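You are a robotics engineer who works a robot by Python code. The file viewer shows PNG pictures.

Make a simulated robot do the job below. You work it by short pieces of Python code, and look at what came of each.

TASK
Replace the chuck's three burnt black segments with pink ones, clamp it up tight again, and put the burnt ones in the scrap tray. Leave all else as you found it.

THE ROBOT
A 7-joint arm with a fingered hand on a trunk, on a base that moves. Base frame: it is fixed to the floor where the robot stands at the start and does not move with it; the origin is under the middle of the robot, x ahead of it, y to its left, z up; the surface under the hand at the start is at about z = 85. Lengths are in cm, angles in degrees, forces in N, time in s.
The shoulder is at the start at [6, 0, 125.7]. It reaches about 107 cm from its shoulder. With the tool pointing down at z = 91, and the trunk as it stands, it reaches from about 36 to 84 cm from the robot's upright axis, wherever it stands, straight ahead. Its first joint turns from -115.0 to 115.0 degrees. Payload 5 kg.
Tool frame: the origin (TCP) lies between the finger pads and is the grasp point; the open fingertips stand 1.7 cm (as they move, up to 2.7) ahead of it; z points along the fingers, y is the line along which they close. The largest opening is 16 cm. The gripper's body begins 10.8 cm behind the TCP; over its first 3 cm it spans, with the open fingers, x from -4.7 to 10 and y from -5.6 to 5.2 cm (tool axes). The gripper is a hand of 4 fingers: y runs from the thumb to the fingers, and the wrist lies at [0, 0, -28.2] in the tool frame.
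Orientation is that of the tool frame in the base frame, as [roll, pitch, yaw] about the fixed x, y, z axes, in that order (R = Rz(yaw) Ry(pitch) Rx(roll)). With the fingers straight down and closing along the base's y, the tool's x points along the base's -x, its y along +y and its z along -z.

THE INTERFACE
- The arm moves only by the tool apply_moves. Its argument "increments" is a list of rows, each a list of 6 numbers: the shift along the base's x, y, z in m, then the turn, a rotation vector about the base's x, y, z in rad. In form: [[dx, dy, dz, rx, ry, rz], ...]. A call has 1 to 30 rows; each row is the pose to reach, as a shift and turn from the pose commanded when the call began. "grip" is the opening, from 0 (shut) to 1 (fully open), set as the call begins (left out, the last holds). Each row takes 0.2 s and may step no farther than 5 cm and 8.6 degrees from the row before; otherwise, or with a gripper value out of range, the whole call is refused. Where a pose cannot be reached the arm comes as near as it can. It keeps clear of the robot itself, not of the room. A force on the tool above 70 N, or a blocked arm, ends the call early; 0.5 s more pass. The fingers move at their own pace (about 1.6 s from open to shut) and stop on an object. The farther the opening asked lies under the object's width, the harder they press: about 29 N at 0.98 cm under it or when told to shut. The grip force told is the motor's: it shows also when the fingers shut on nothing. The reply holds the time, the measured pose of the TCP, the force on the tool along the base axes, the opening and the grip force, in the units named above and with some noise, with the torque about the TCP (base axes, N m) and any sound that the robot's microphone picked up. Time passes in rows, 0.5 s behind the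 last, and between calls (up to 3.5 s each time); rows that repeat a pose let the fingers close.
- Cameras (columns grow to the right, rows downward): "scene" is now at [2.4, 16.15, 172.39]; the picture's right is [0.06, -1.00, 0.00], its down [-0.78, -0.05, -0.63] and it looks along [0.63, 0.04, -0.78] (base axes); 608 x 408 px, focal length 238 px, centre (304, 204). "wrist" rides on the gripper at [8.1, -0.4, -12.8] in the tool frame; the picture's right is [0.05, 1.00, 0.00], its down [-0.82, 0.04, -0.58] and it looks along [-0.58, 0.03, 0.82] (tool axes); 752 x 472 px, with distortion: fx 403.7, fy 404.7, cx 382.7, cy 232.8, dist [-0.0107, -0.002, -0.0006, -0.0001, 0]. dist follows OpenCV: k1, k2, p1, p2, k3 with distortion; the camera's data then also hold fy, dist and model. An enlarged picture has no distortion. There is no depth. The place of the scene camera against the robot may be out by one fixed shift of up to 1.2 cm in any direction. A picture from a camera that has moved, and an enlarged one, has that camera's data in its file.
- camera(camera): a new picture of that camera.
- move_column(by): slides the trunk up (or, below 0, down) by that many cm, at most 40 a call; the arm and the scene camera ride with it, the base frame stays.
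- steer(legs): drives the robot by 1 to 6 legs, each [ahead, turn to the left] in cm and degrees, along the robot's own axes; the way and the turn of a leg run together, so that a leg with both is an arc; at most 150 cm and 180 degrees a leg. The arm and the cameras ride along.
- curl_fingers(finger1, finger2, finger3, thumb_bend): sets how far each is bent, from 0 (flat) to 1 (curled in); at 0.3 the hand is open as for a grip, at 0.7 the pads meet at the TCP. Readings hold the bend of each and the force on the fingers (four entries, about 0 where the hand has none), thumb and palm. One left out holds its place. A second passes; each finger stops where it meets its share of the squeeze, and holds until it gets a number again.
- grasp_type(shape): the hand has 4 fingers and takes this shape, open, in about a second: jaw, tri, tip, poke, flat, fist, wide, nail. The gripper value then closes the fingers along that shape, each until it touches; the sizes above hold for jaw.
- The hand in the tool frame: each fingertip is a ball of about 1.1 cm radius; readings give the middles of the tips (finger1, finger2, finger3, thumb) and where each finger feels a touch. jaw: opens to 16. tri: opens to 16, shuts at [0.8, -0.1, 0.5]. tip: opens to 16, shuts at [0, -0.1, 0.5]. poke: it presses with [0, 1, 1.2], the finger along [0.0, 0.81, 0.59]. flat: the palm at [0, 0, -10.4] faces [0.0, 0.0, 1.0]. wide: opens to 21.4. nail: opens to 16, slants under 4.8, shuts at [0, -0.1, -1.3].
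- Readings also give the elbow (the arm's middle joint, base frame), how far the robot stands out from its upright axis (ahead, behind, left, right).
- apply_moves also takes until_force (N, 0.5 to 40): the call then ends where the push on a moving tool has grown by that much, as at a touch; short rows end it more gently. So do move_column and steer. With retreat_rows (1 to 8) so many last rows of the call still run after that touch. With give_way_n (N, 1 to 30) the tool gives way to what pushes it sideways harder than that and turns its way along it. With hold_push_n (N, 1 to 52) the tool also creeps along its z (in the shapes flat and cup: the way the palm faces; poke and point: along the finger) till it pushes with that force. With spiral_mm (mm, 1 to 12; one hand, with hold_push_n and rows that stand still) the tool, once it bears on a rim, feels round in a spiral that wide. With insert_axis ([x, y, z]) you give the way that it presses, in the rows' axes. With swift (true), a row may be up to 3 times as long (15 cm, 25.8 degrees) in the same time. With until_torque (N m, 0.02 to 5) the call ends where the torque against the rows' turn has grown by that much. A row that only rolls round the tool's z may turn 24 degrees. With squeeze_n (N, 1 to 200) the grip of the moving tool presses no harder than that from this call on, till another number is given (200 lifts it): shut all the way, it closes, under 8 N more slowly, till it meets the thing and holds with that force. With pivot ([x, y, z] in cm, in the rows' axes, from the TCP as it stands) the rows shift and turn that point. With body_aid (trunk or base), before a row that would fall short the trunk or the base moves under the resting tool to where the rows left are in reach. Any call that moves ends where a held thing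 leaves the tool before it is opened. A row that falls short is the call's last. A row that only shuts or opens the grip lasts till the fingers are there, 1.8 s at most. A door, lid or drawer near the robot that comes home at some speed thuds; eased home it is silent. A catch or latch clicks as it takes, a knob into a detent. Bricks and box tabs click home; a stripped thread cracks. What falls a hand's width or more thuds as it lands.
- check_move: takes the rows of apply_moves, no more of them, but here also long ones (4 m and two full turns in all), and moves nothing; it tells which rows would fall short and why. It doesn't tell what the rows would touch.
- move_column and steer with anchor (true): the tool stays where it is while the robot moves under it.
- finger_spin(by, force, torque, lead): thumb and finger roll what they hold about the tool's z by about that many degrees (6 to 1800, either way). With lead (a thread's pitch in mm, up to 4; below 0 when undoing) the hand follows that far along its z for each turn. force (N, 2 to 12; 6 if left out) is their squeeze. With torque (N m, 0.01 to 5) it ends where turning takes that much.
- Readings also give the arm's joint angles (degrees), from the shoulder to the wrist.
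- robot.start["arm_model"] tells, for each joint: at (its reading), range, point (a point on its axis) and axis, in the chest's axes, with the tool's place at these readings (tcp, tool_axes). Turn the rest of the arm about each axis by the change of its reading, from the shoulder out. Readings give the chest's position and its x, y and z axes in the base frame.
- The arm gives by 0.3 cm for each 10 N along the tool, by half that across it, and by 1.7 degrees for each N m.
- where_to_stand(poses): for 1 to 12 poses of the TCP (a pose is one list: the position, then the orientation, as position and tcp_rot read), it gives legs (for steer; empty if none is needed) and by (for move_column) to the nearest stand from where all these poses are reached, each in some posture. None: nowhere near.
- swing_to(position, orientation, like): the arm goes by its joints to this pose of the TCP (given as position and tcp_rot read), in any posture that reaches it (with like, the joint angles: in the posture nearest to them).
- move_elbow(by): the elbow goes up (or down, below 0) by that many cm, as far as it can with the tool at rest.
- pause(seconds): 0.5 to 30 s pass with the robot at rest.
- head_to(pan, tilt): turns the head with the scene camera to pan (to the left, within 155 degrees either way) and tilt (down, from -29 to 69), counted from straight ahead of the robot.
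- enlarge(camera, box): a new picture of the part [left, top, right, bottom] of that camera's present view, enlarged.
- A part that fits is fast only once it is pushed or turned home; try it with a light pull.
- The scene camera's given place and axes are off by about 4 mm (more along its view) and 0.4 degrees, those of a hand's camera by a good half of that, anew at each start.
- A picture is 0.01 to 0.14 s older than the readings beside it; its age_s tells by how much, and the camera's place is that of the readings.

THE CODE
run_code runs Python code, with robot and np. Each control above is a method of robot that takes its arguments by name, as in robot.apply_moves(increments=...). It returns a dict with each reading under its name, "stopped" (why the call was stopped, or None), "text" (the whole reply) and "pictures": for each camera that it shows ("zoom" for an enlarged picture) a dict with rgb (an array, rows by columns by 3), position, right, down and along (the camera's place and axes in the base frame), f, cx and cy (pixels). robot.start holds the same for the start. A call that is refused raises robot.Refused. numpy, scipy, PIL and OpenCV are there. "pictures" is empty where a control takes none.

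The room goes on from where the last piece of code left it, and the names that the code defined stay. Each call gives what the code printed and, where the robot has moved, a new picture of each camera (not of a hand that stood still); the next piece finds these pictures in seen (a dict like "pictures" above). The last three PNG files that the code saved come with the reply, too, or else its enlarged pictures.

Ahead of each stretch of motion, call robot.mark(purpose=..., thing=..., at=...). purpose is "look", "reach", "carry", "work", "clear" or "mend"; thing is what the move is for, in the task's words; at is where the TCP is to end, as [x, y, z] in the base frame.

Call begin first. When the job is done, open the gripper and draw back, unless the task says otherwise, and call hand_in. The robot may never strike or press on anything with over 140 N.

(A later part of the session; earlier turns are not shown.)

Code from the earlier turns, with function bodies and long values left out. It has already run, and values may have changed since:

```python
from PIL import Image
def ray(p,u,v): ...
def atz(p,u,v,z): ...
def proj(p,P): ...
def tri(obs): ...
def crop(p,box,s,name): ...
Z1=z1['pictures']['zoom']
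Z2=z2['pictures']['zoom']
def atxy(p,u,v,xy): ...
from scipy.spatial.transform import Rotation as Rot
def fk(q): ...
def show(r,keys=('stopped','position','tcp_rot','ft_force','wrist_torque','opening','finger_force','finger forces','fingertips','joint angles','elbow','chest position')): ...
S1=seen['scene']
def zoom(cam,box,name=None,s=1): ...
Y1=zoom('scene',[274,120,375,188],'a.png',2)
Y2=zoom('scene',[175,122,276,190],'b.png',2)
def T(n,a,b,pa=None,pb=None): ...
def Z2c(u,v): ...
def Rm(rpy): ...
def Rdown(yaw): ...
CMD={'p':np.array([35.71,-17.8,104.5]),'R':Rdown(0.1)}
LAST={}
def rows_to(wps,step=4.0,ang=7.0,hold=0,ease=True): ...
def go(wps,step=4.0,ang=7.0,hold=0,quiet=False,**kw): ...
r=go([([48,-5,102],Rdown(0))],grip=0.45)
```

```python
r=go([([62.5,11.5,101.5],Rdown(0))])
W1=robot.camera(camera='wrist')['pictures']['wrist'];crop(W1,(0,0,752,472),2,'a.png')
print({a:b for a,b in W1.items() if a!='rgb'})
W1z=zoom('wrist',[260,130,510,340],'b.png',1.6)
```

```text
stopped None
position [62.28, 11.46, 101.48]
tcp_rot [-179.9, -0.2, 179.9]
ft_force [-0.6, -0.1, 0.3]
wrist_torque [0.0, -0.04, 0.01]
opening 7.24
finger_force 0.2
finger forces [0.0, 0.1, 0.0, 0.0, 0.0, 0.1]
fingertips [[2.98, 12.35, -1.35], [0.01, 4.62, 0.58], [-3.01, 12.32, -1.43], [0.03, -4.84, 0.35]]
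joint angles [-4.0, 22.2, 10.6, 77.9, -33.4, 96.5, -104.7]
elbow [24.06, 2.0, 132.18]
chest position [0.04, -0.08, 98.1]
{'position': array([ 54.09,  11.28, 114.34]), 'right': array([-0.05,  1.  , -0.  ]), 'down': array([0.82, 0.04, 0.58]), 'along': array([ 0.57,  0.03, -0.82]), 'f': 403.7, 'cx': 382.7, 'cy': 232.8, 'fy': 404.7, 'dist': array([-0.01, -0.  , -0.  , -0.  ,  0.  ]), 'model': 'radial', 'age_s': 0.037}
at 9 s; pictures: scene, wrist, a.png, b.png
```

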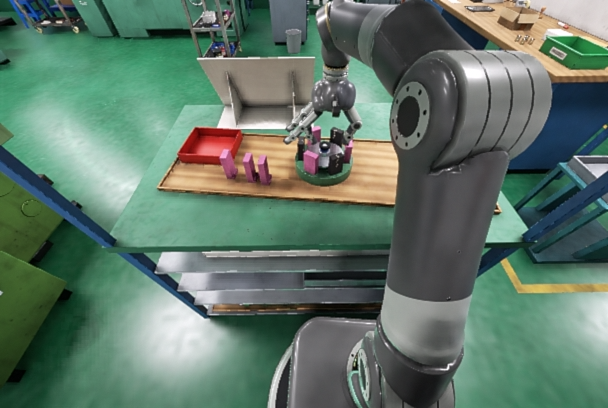

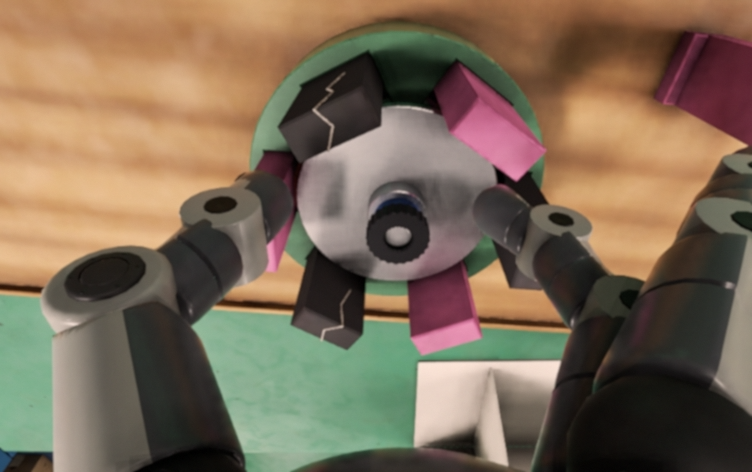

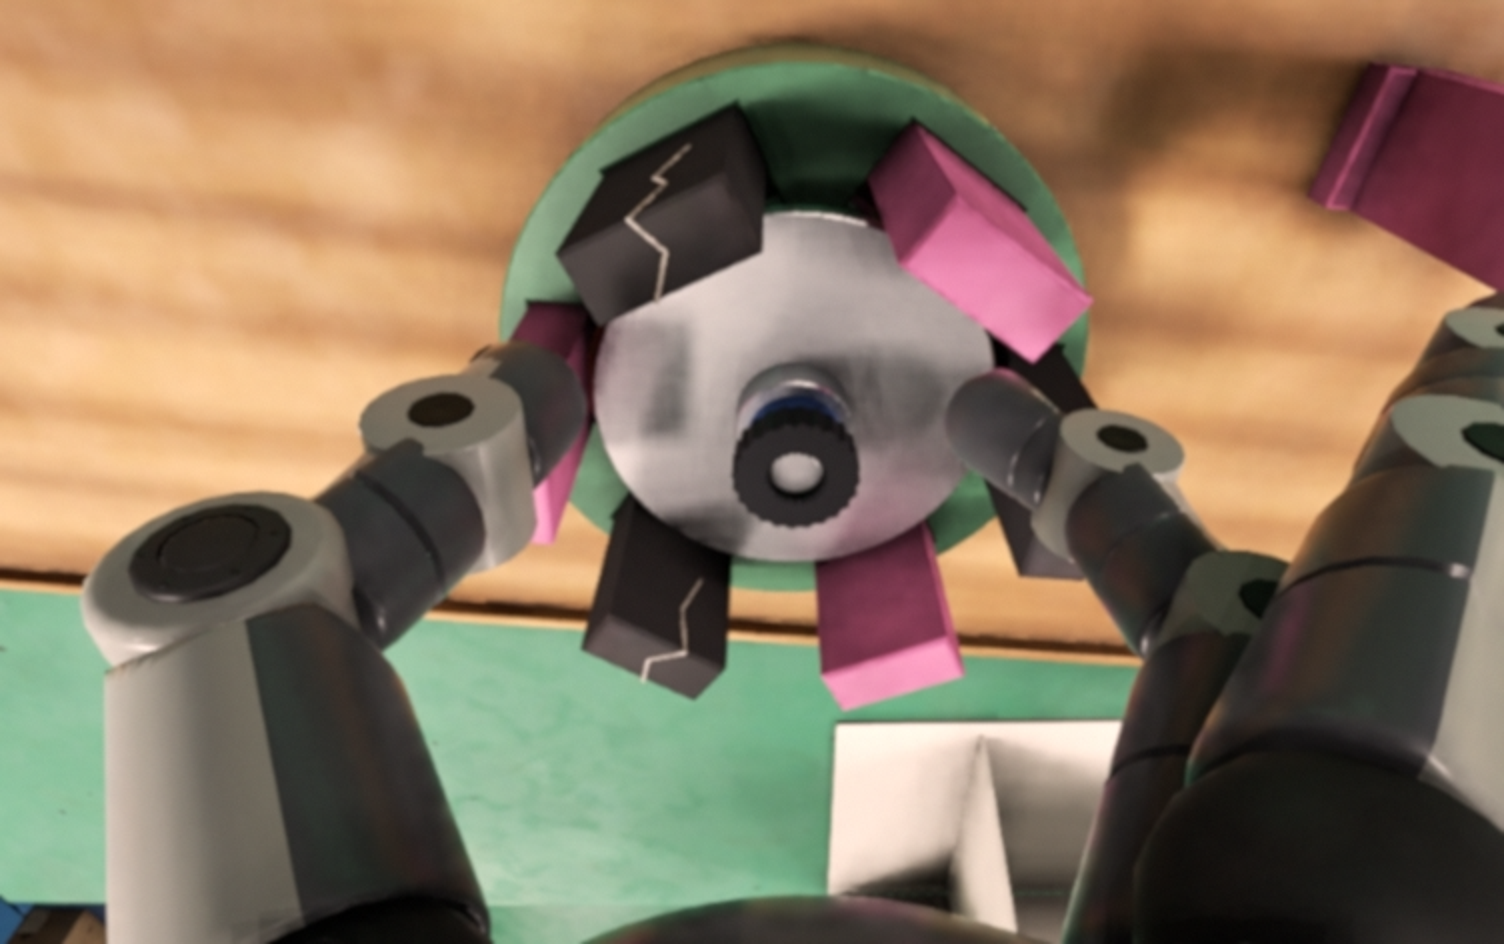

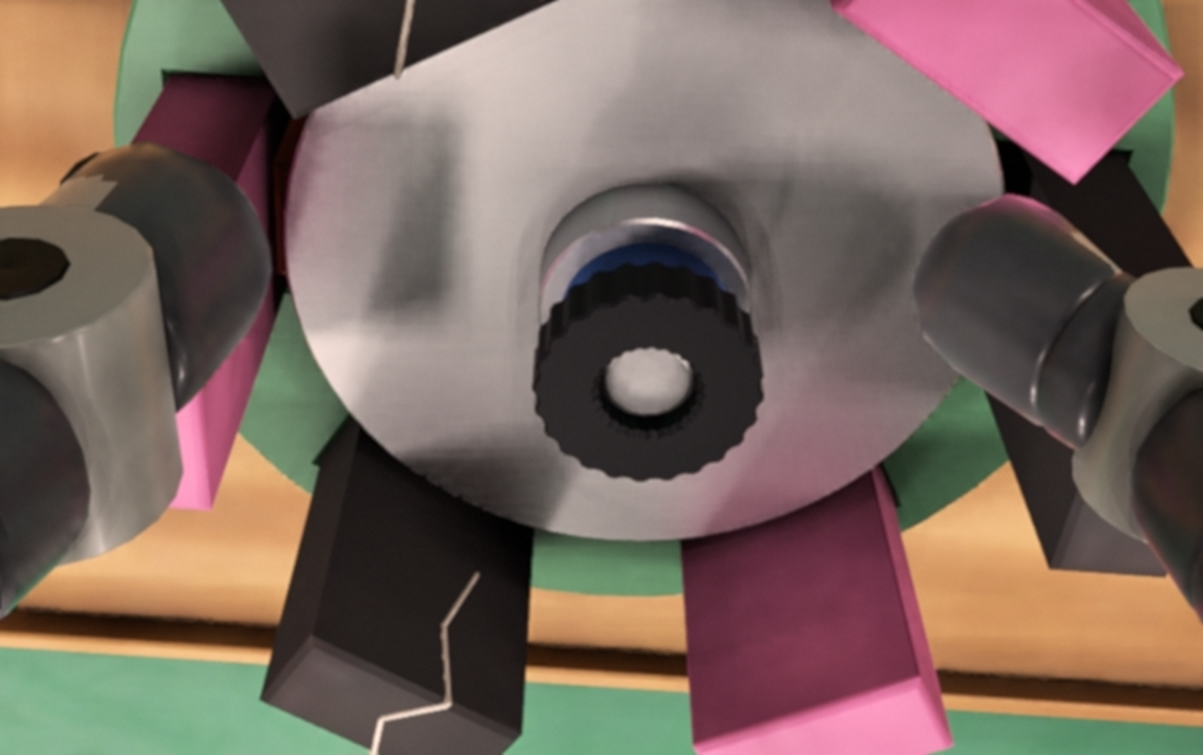

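```python
print(W1['position'],W1['right'],W1['down'],W1['along'])
def T3(n,w,a,pw=None,s=2):
    X,e=tri([(pw or W1,w[0]/s,w[1]/s),(Y1,a[0]/2,a[1]/2)]);print(n,X,e, 'atz96.55',atz(pw or W1,w[0]/s,w[1]/s,96.55));return X
T3('Fpink top n',(965,205),(499,467))
T3('Fpink top l',(1093,300),(360,404))
T3('Fpink top f',(1035,363),(406,364))
T3('Fpink top r',(897,263),(542,425))
T3('Fblack top l',(762,250),(664,434))
T3('Fblack top f',(597,326),(811,387))
T3('Fblack top r',(556,254),(849,428))
T3('Bblack top f',(695,699),(716,79))
T3('Bblack top r',(582,648),(845,128))
T3('Bpink top f',(843,711),(540,70))
T3('Bpink top l',(963,675),(405,106))
T3('Fblack bot n',(738,101),(680,674))
T3('Fpink bot n',(914,119),(493,662))
T3('nut',(649,388),(611,296),W1z,1.6)
for z in (95.3,95.7,96): print(atz(W1z,649/1.6,388/1.6,z),np.linalg.norm(atz(W1z,534/1.6,385/1.6,z)-atz(W1z,764/1.6,385/1.6,z)))
rr=LAST['r'];R=Rm(rr['tcp_rot'])
for t in rr['fingertips']: print(proj(W1,np.array(rr['position'])+R.apply(t))*2)
Y3=zoom('scene',[274,120,375,188],'a.png',2)
```

```text
[ 54.09  11.28 114.34] [-0.05  1.   -0.  ] [0.82 0.04 0.58] [ 0.57  0.03 -0.82]
Fpink top n [59.53 16.   96.03] [array([-0.8, -0.3]), array([-0.8, -0.4])] atz96.55 [59.39 15.91 96.55]
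Fpink top l [61.68 19.64 96.07] [array([1.2, 0.9]), array([0.9, 0.8])] atz96.55 [61.44 19.35 96.55]
Fpink top f [63.37 18.56 96.14] [array([0.1, 0.1]), array([0.1, 0.1])] atz96.55 [63.16 18.38 96.55]
Fpink top r [60.95 14.78 96.21] [array([2.3, 1. ]), array([2. , 0.9])] atz96.55 [60.78 14.6  96.55]
Fblack top l [60.76 11.61 96.26] [array([2.4, 0.5]), array([2.1, 0.3])] atz96.55 [60.63 11.5  96.55]
Fblack top f [62.75  7.73 96.42] [array([ 2.7, -0.2]), array([ 2.4, -0.5])] atz96.55 [62.71  7.63 96.55]
Fblack top r [60.93  6.9  96.59] [array([ 1.6, -0.2]), array([ 1.4, -0.4])] atz96.55 [60.96  6.81 96.55]
Bblack top f [75.98 10.07 96.86] [array([1.1, 0.3]), array([1.2, 0.3])] atz96.55 [76.34  9.97 96.55]
Bblack top r [73.22  6.57 97.25] [array([ 0.3, -0.2]), array([ 0.3, -0.2])] atz96.55 [74.02  6.35 96.55]
Bpink top f [77.71 15.23 95.81] [array([0.4, 0.6]), array([0.3, 0.6])] atz96.55 [76.71 15.04 96.55]
Bpink top l [75.62 19.17 95.8 ] [array([0.4, 0.8]), array([0.3, 0.9])] atz96.55 [74.67 18.8  96.55]
Fblack bot n [58.89 10.72 89.48] [array([0.4, 0.1]), array([0.4, 0. ])] atz96.55 [57.52 10.86 96.55]
Fpink bot n [59.14 15.84 89.39] [array([0.5, 0.2]), array([0.4, 0.2])] atz96.55 [57.68 14.51 96.55]
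nut [68.02 12.96 95.04] [array([3.4, 1.4]), array([1.6, 0.6])] atz96.55 [66.9  12.74 96.55]
[67.8  12.84 95.3 ] 3.7163530297736016
[67.51 12.81 95.7 ] 3.6382783862909642
[67.29 12.78 96.  ] 3.579722403678986
[[1532.22  350.75]]
[[989.91 422.16]]
[[1357.35  619.28]]
[[500.67 405.92]]
at 9 s; pictures: a.png
```

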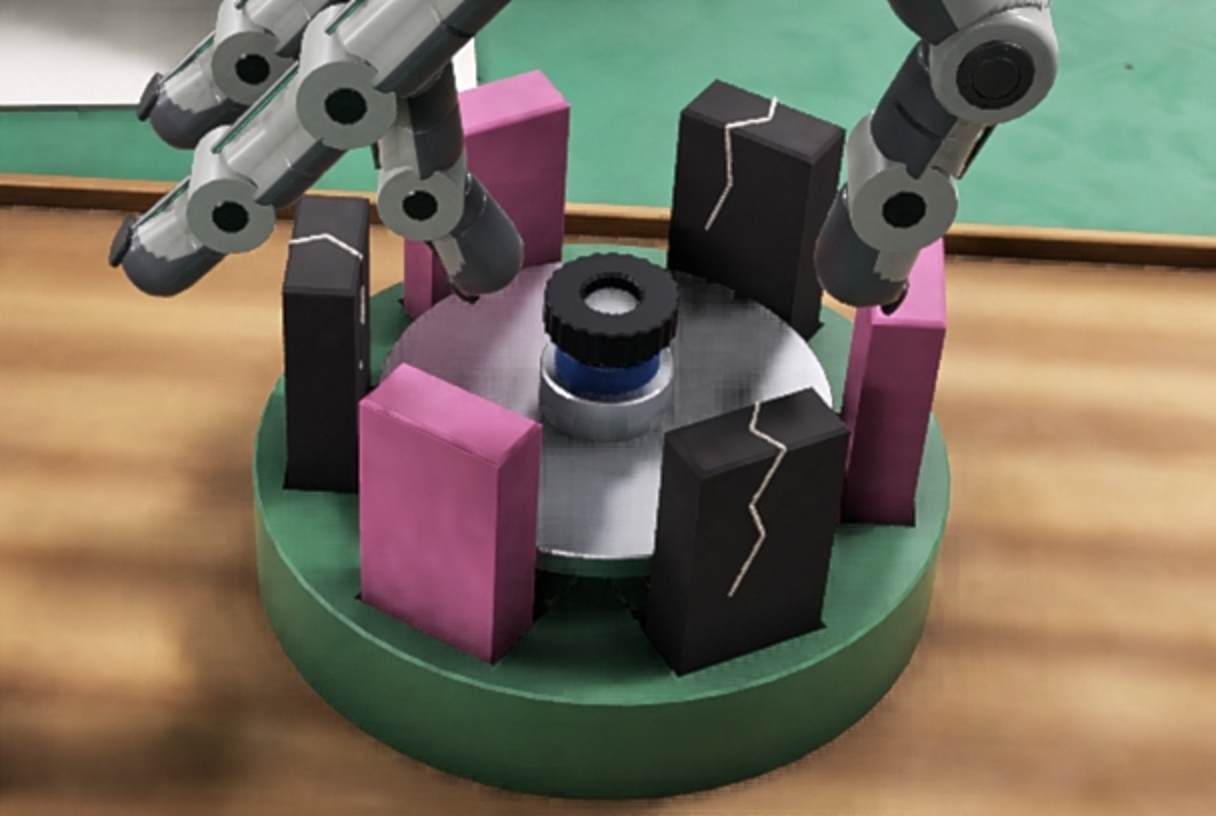

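```python
c=robot.camera(camera='wrist');print(c['text'])
from PIL import ImageDraw
def overlay(p,name,s,pts=(),circles=(),lines=(),box=None):
    im=Image.fromarray(p['rgb']);W,H=im.size
    im=im.resize((int(W*s),int(H*s)),Image.BICUBIC);d=ImageDraw.Draw(im)
    f=lambda P:(proj(p,P))*s
    for P in pts:
        u,v=f(P)[0];d.line([u-5,v,u+5,v],fill='yellow');d.line([u,v-5,u,v+5],fill='yellow')
    for P,rad in circles:
        u,v=f(P)[0];dist=(np.array(P)-p['position'])@p['along'];rp=rad*p['f']/dist*s
        d.ellipse([u-rp,v-rp,u+rp,v+rp],outline='cyan')
    for L in lines:
        uv=f(L);d.line([tuple(x) for x in uv],fill='lime')
    if box: im=im.crop([int(b*s) for b in box])
    im.save(name)
def circ(c,r,z,n=60): 
    t=np.linspace(0,2*np.pi,n);return np.stack([c[0]+r*np.cos(t),c[1]+r*np.sin(t),np.full(n,z)],1)
def tips(rr): 
    R=Rm(rr['tcp_rot']);return [np.array(rr['position'])+R.apply(t) for t in rr['fingertips']]
rr=robot.pause(seconds=0.5);show(rr)
C=np.array([67.55,12.87])
L=[circ(C,1.8,95.6),circ(C,1.8,94.6),circ(C,6.5,90.9),circ(C,10,89.5),circ(C,1.8,92.5)]
overlay(Y3,'a.png',2,circles=[(t,1.1) for t in tips(rr)],lines=L)
Wz=zoom('wrist',[200,100,560,326])
overlay(Wz,'b.png',2,circles=[(t,1.1) for t in tips(rr)],lines=L)
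```

```text
taken
stopped None
position [62.34, 11.55, 101.44]
tcp_rot [-179.9, 0.0, 180.0]
ft_force [-0.1, -0.1, 0.2]
wrist_torque [0.04, 0.03, 0.02]
opening 7.24
finger_force 0.1
finger forces [0.0, 0.1, 0.0, 0.0, 0.0, 0.1]
fingertips [[2.98, 12.35, -1.35], [0.01, 4.62, 0.58], [-3.01, 12.32, -1.43], [0.03, -4.84, 0.35]]
joint angles [-3.9, 22.1, 10.6, 78.1, -33.1, 96.1, -104.6]
elbow [24.05, 1.8, 132.53]
chest position [0.08, -0.06, 98.09]
at 10 s; pictures: scene, wrist, a.png, b.png
```

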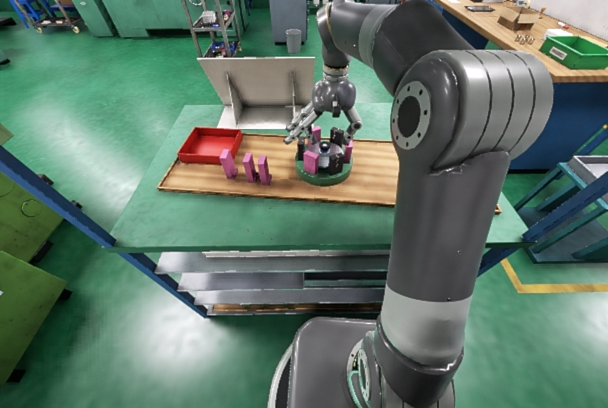

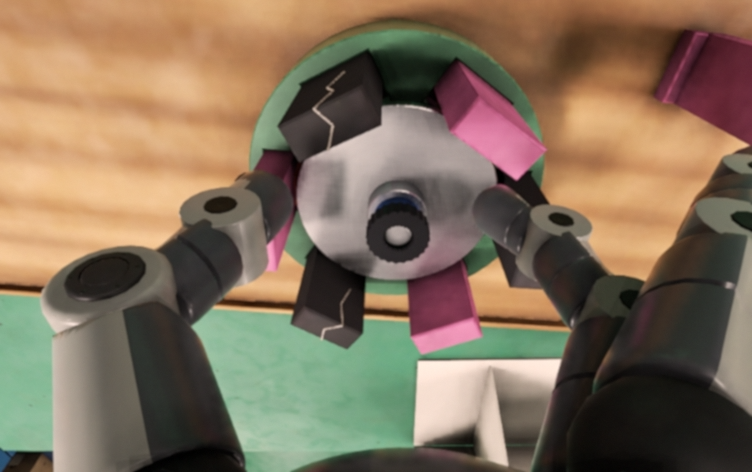

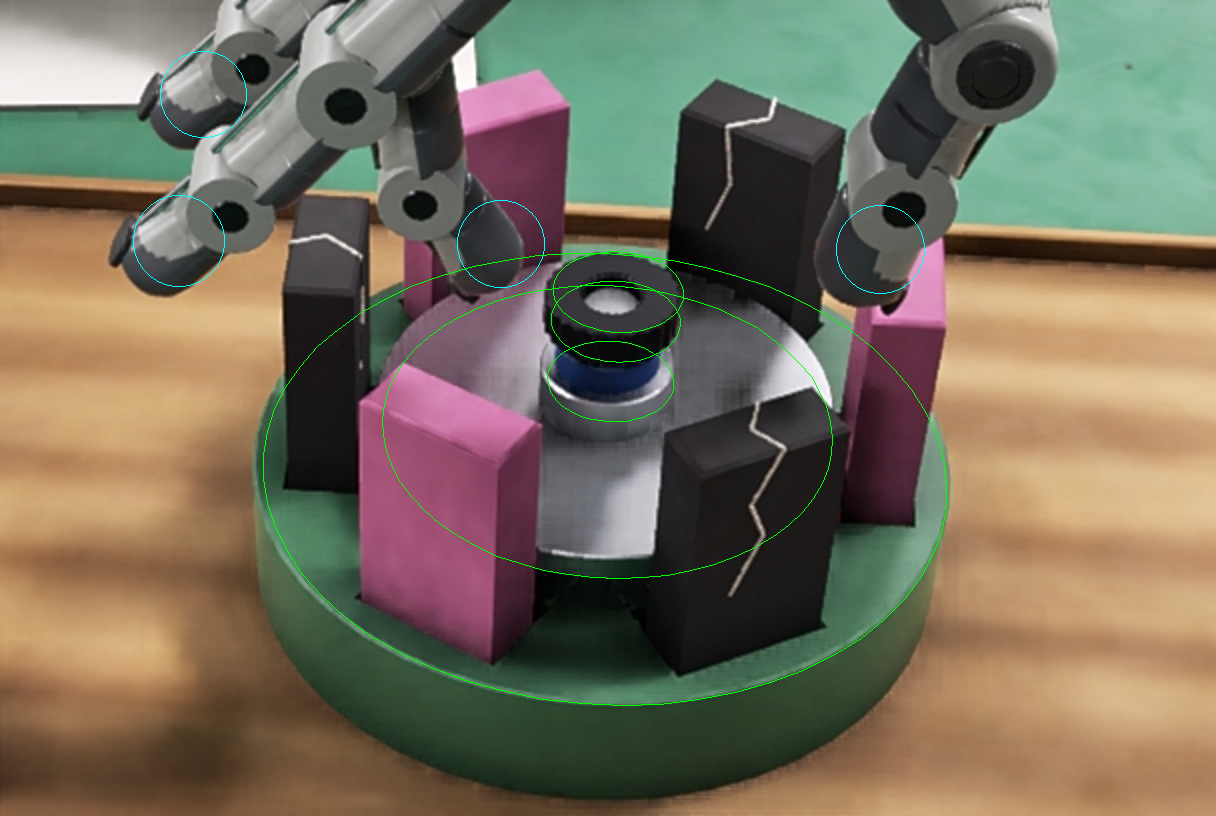

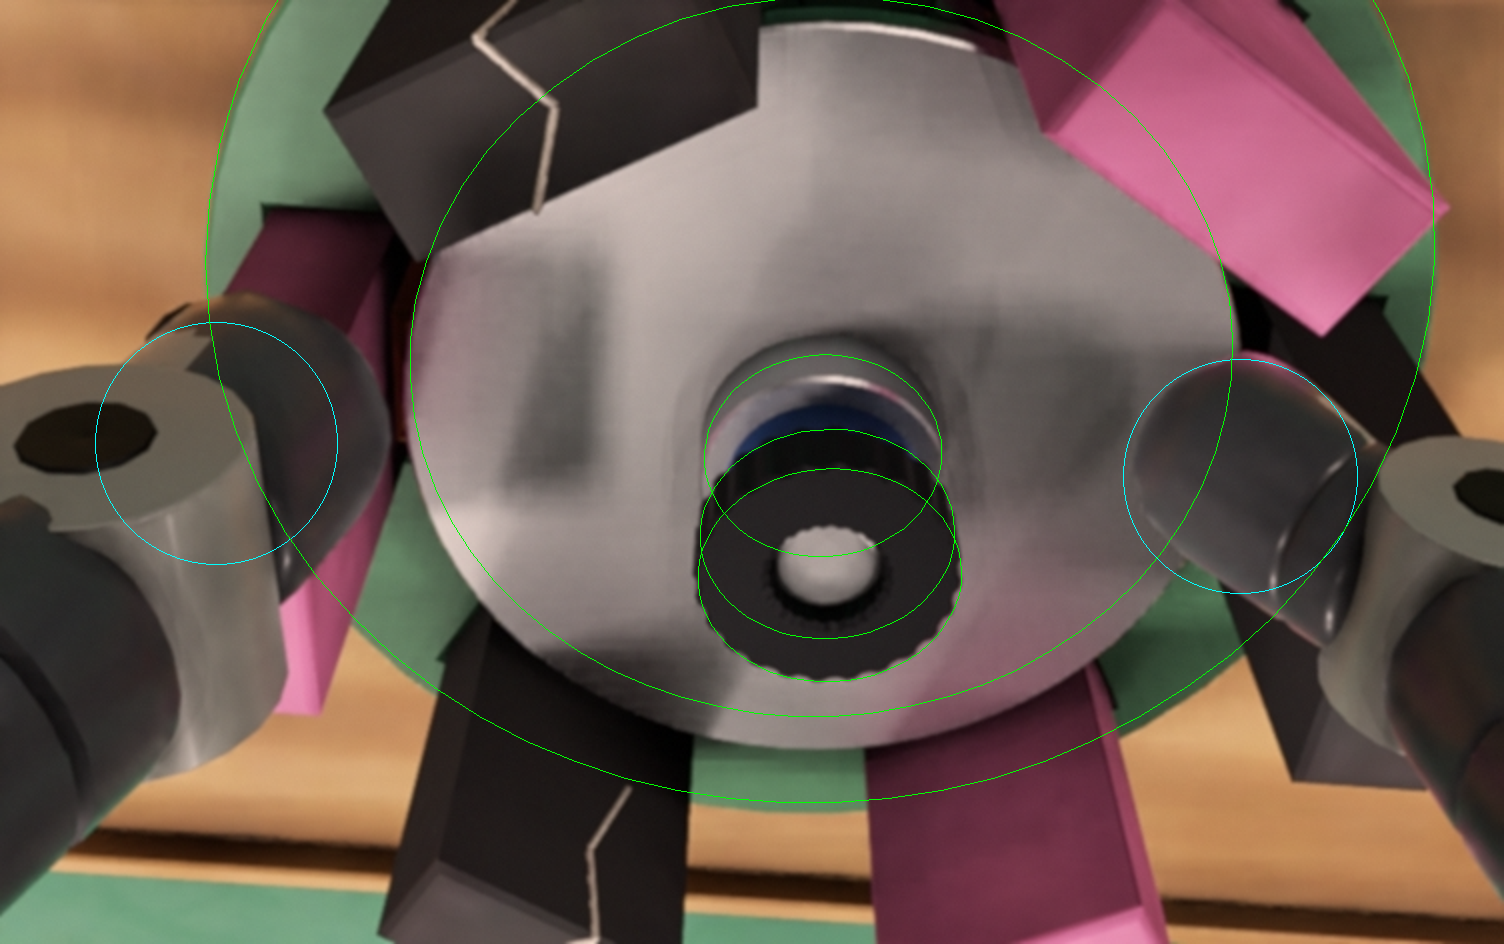

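```python
print(rr['text'])
r=go([([67.7,12.7,99.6],Rdown(0),2.5),([67.7,12.7,95.7],None,1.0)],grip=5.2/16,until_force=6,hold=1)
print(r['text'])
Y=zoom('scene',[274,110,375,178]);overlay(Y,'a.png',2)
Wz=zoom('wrist',[200,100,560,326]);overlay(Wz,'b.png',2,circles=[(t,1.1) for t in tips(r)],lines=[circ(C,1.8,95.6)])
```

```text
clock: 9.5
position: [62.34, 11.55, 101.44]
tcp_rot: [-179.9, 0.0, 180.0]
ft_force: [-0.1, -0.1, 0.2]
mean force: [-0.07, -0.14, -0.26]
wrist_torque: [0.04, 0.03, 0.02]
opening: 7.24
finger_force: 0.1
shape: tip
bend: [0.02, 0.52, 0.02, 0.52]
finger forces: [0.0, 0.1, 0.0, 0.0, 0.0, 0.1]
fingertips: [[2.98, 12.35, -1.35], [0.01, 4.62, 0.58], [-3.01, 12.32, -1.43], [0.03, -4.84, 0.35]]
joint angles: [-3.9, 22.1, 10.6, 78.1, -33.1, 96.1, -104.6]
elbow: [24.05, 1.8, 132.53]
trunk travel left (down, up): [-58.6, 40.4]
robot x, y, heading: [0.41, 0.02, 0.0]
stands out: [67.9, 30.2, 34.5, 34.5]
chest position: [0.08, -0.06, 98.09]
chest axes: [[1.0, 0.0, -0.0001], [0.0, 1.0, -0.0001], [0.0001, 0.0001, 1.0]]
head pan, tilt: [3.4, 51.2]
stopped None
position [67.4, 12.52, 95.6]
tcp_rot [-179.9, 0.0, 180.0]
ft_force [0.4, -0.1, 0.2]
wrist_torque [0.01, -0.03, -0.02]
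opening 5.29
finger_force 0.1
finger forces [0.0, 0.1, 0.0, 0.0, 0.0, 0.0]
fingertips [[3.06, 12.26, -1.3], [-0.07, 3.63, 0.63], [-2.99, 12.4, -1.43], [-0.03, -3.93, 0.4]]
joint angles [-4.9, 31.9, 10.6, 71.6, -33.1, 91.9, -102.2]
elbow [29.76, 2.47, 128.69]
chest position [0.07, -0.06, 98.1]
clock: 13.9
position: [67.4, 12.52, 95.6]
tcp_rot: [-179.9, 0.0, 180.0]
ft_force: [0.4, -0.1, 0.2]
wrist_torque: [0.01, -0.03, -0.02]
opening: 5.29
finger_force: 0.1
shape: tip
bend: [0.03, 0.57, 0.02, 0.57]
finger forces: [0.0, 0.1, 0.0, 0.0, 0.0, 0.0]
fingertips: [[3.06, 12.26, -1.3], [-0.07, 3.63, 0.63], [-2.99, 12.4, -1.43], [-0.03, -3.93, 0.4]]
joint angles: [-4.9, 31.9, 10.6, 71.6, -33.1, 91.9, -102.2]
elbow: [29.76, 2.47, 128.69]
joints allow a turn about the tool's z of: [360.0, -80.0]
trunk travel left (down, up): [-58.6, 40.4]
robot x, y, heading: [0.41, 0.02, 0.0]
stands out: [72.9, 30.2, 34.5, 34.5]
chest position: [0.07, -0.06, 98.1]
chest axes: [[1.0, 0.0, 0.0], [0.0, 1.0, -0.0001], [0.0, 0.0001, 1.0]]
head pan, tilt: [3.4, 51.2]
at 14 s; pictures: scene, wrist, a.png, b.png
```

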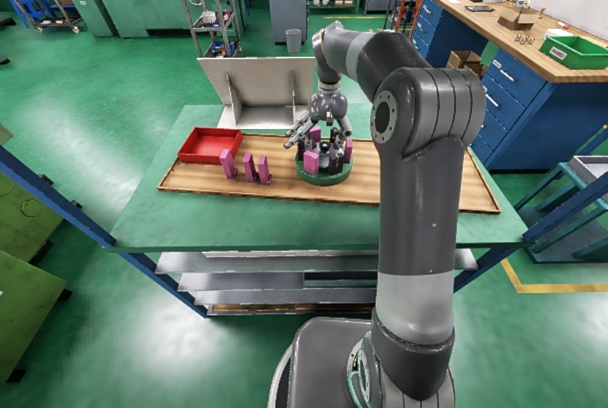

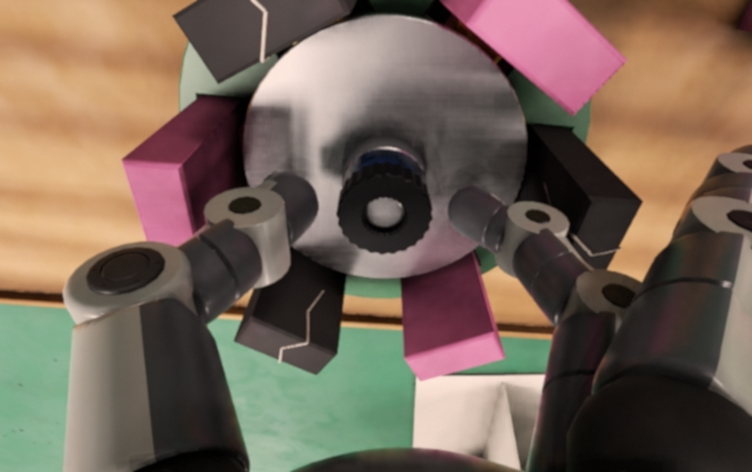

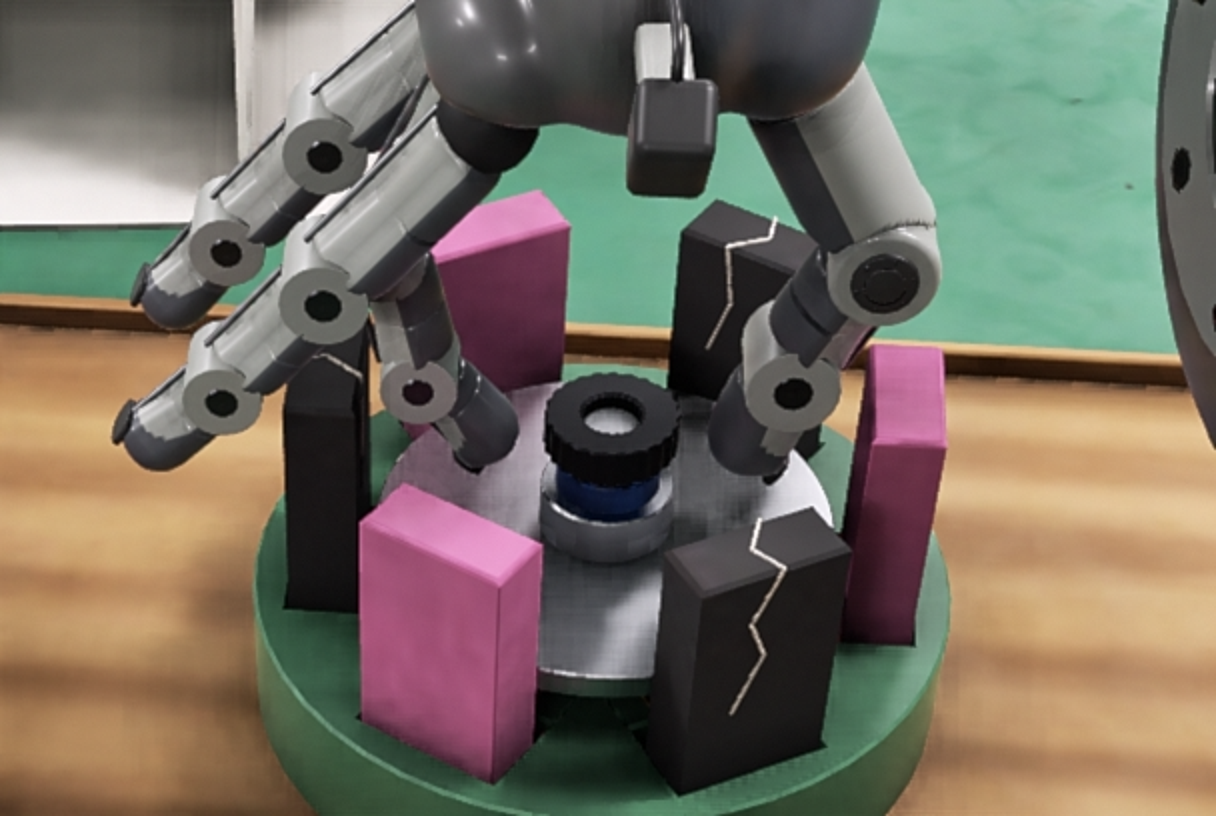

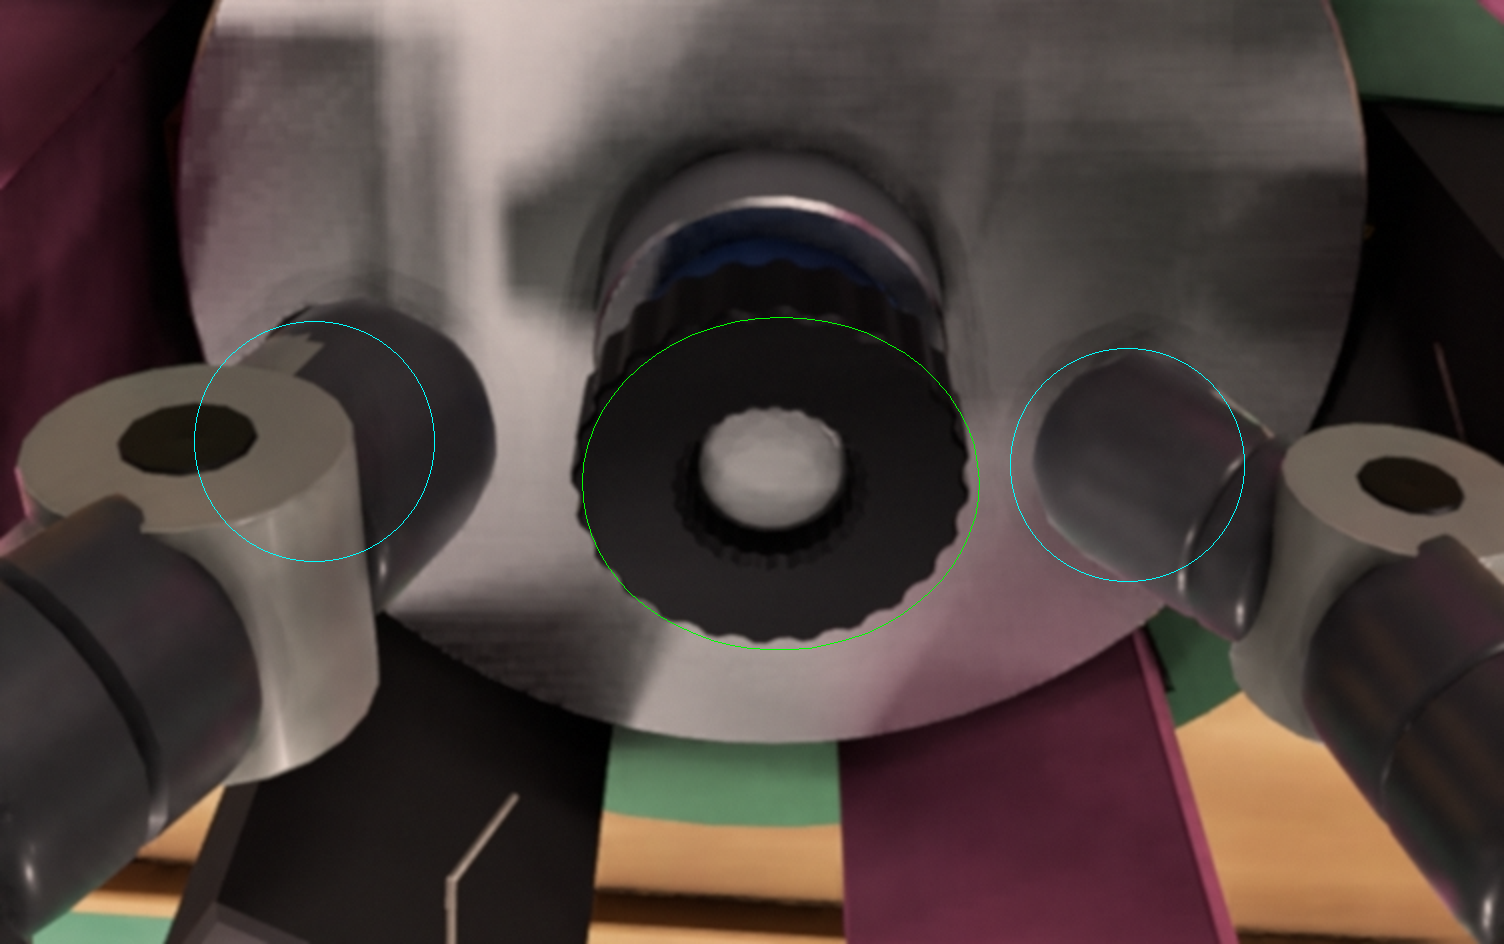

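```python
Wn0=Wz;Yn0=Y
robot.mark(purpose='work',thing="chuck's clamp nut",at=[67.4,12.5,95.8])
r=robot.finger_spin(by=-360,force=10,lead=-2);print(r['text'])
Y=zoom('scene',[274,110,375,178]);overlay(Y,'a.png',2)
Wz=zoom('wrist',[200,100,560,326]);overlay(Wz,'b.png',2,circles=[(t,1.1) for t in tips(r)],lines=[circ(C,1.8,95.6)])
```

```text
clock: 70.9
position: [67.59, 12.73, 95.66]
tcp_rot: [178.1, -0.5, -51.8]
ft_force: [0.2, -0.2, 0.1]
mean force: [-0.39, 0.79, 0.23]
wrist_torque: [-0.01, -0.03, 0.0]
opening: 4.68
finger_force: 0.0
shape: tip
bend: [0.02, 0.58, 0.02, 0.58]
finger forces: [0.0, 0.0, 0.1, 0.0, 0.0, 0.0]
fingertips: [[2.96, 12.36, -1.41], [0.02, 3.4, 0.51], [-3.01, 12.44, -1.47], [-0.02, -3.63, 0.32]]
joint angles: [-32.8, 36.5, -34.5, 69.5, -11.1, 97.1, 112.8]
elbow: [28.66, 11.91, 127.26]
trunk travel left (down, up): [-58.9, 40.1]
robot x, y, heading: [0.41, 0.02, 0.0]
stands out: [75.6, 30.2, 34.5, 34.5]
chest position: [0.08, -0.06, 98.09]
chest axes: [[1.0, 0.0, -0.0001], [0.0, 1.0, -0.0001], [0.0001, 0.0001, 1.0]]
head pan, tilt: [3.4, 51.2]
fingers rolled: -248.0
strokes: 7
stopped: it turns too hard, or the strokes slip, at about 2.18 N m
at 71 s; pictures: scene, wrist, a.png, b.png
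```

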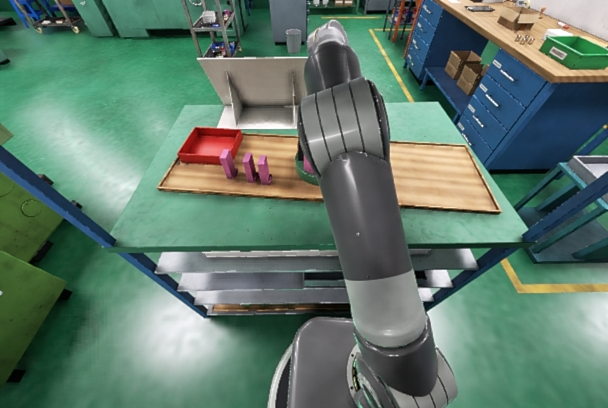

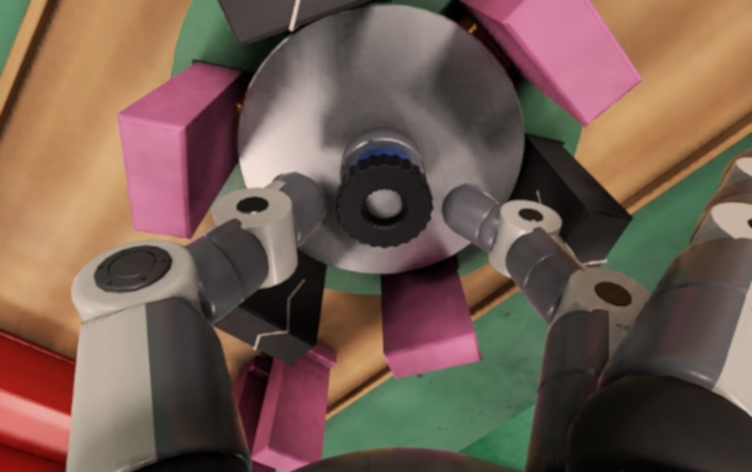

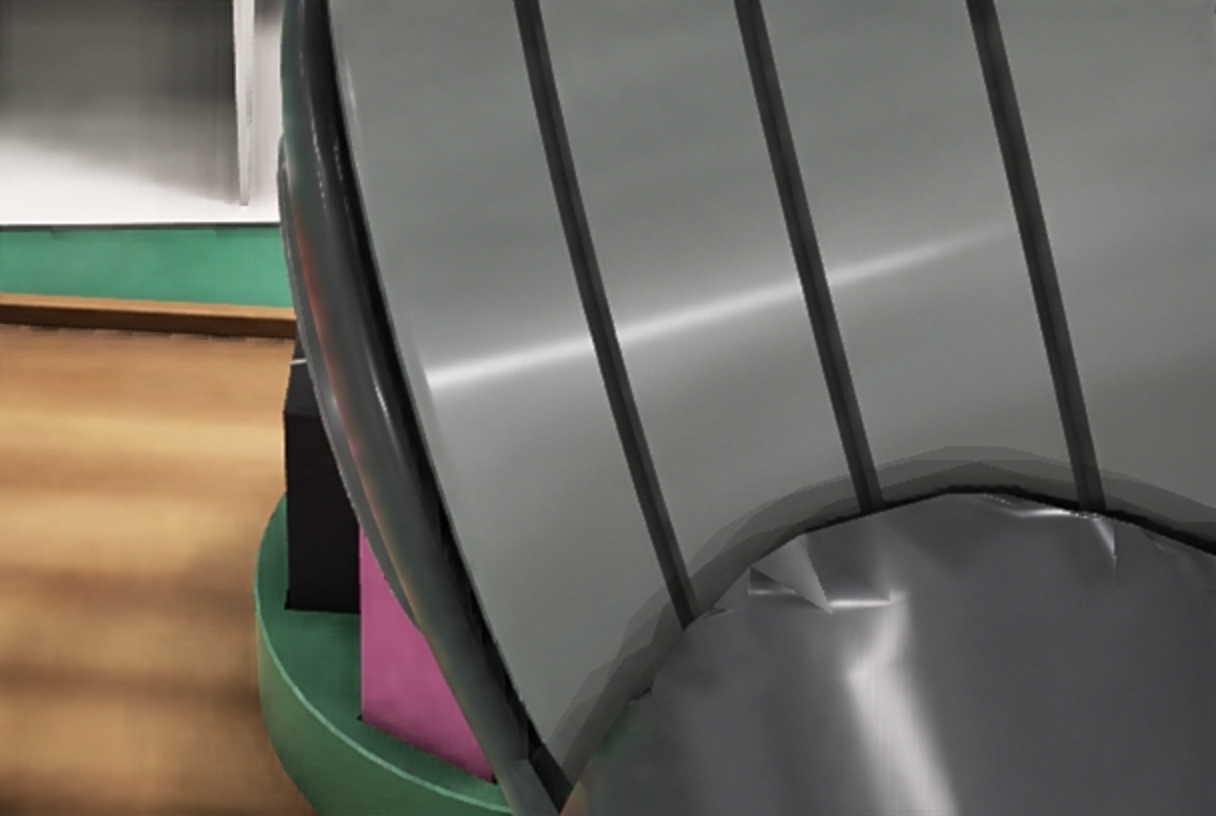

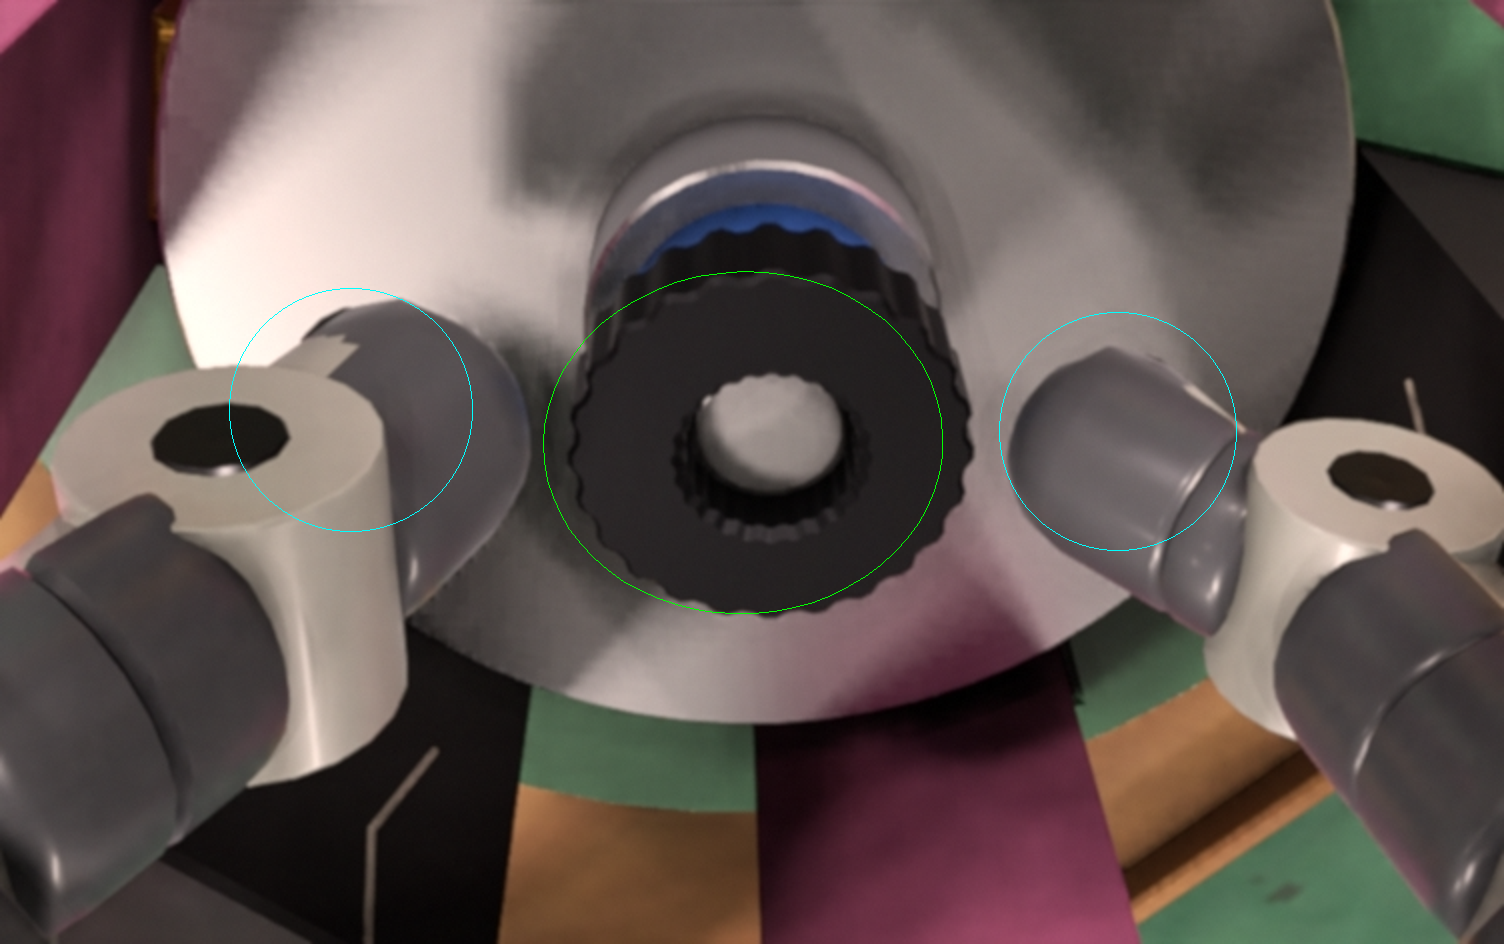

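```python
Wn1=Wz
Wa=zoom('wrist',[290,130,480,250],'a.png',2)
Wb=zoom('wrist',[110,0,400,182],None);
g=lambda p,gam: (255*(p['rgb']/255.)**gam).astype(np.uint8)
Image.fromarray(g(Wb,0.55)).resize((1504,944),Image.BICUBIC).save('b.png')
Wc=zoom('wrist',[380,0,670,182],None);Image.fromarray(g(Wc,0.55)).resize((1504,944),Image.BICUBIC).save('c.png')
print(Wa['position'],Wa['along'],Wn0['position'],Wn0['along'])
```

```text
[ 72.99   7.06 108.56] [-0.4   0.41 -0.82] [ 59.18  12.29 108.39] [ 0.58  0.03 -0.82]
at 71 s; pictures: a.png, b.png, c.png
```

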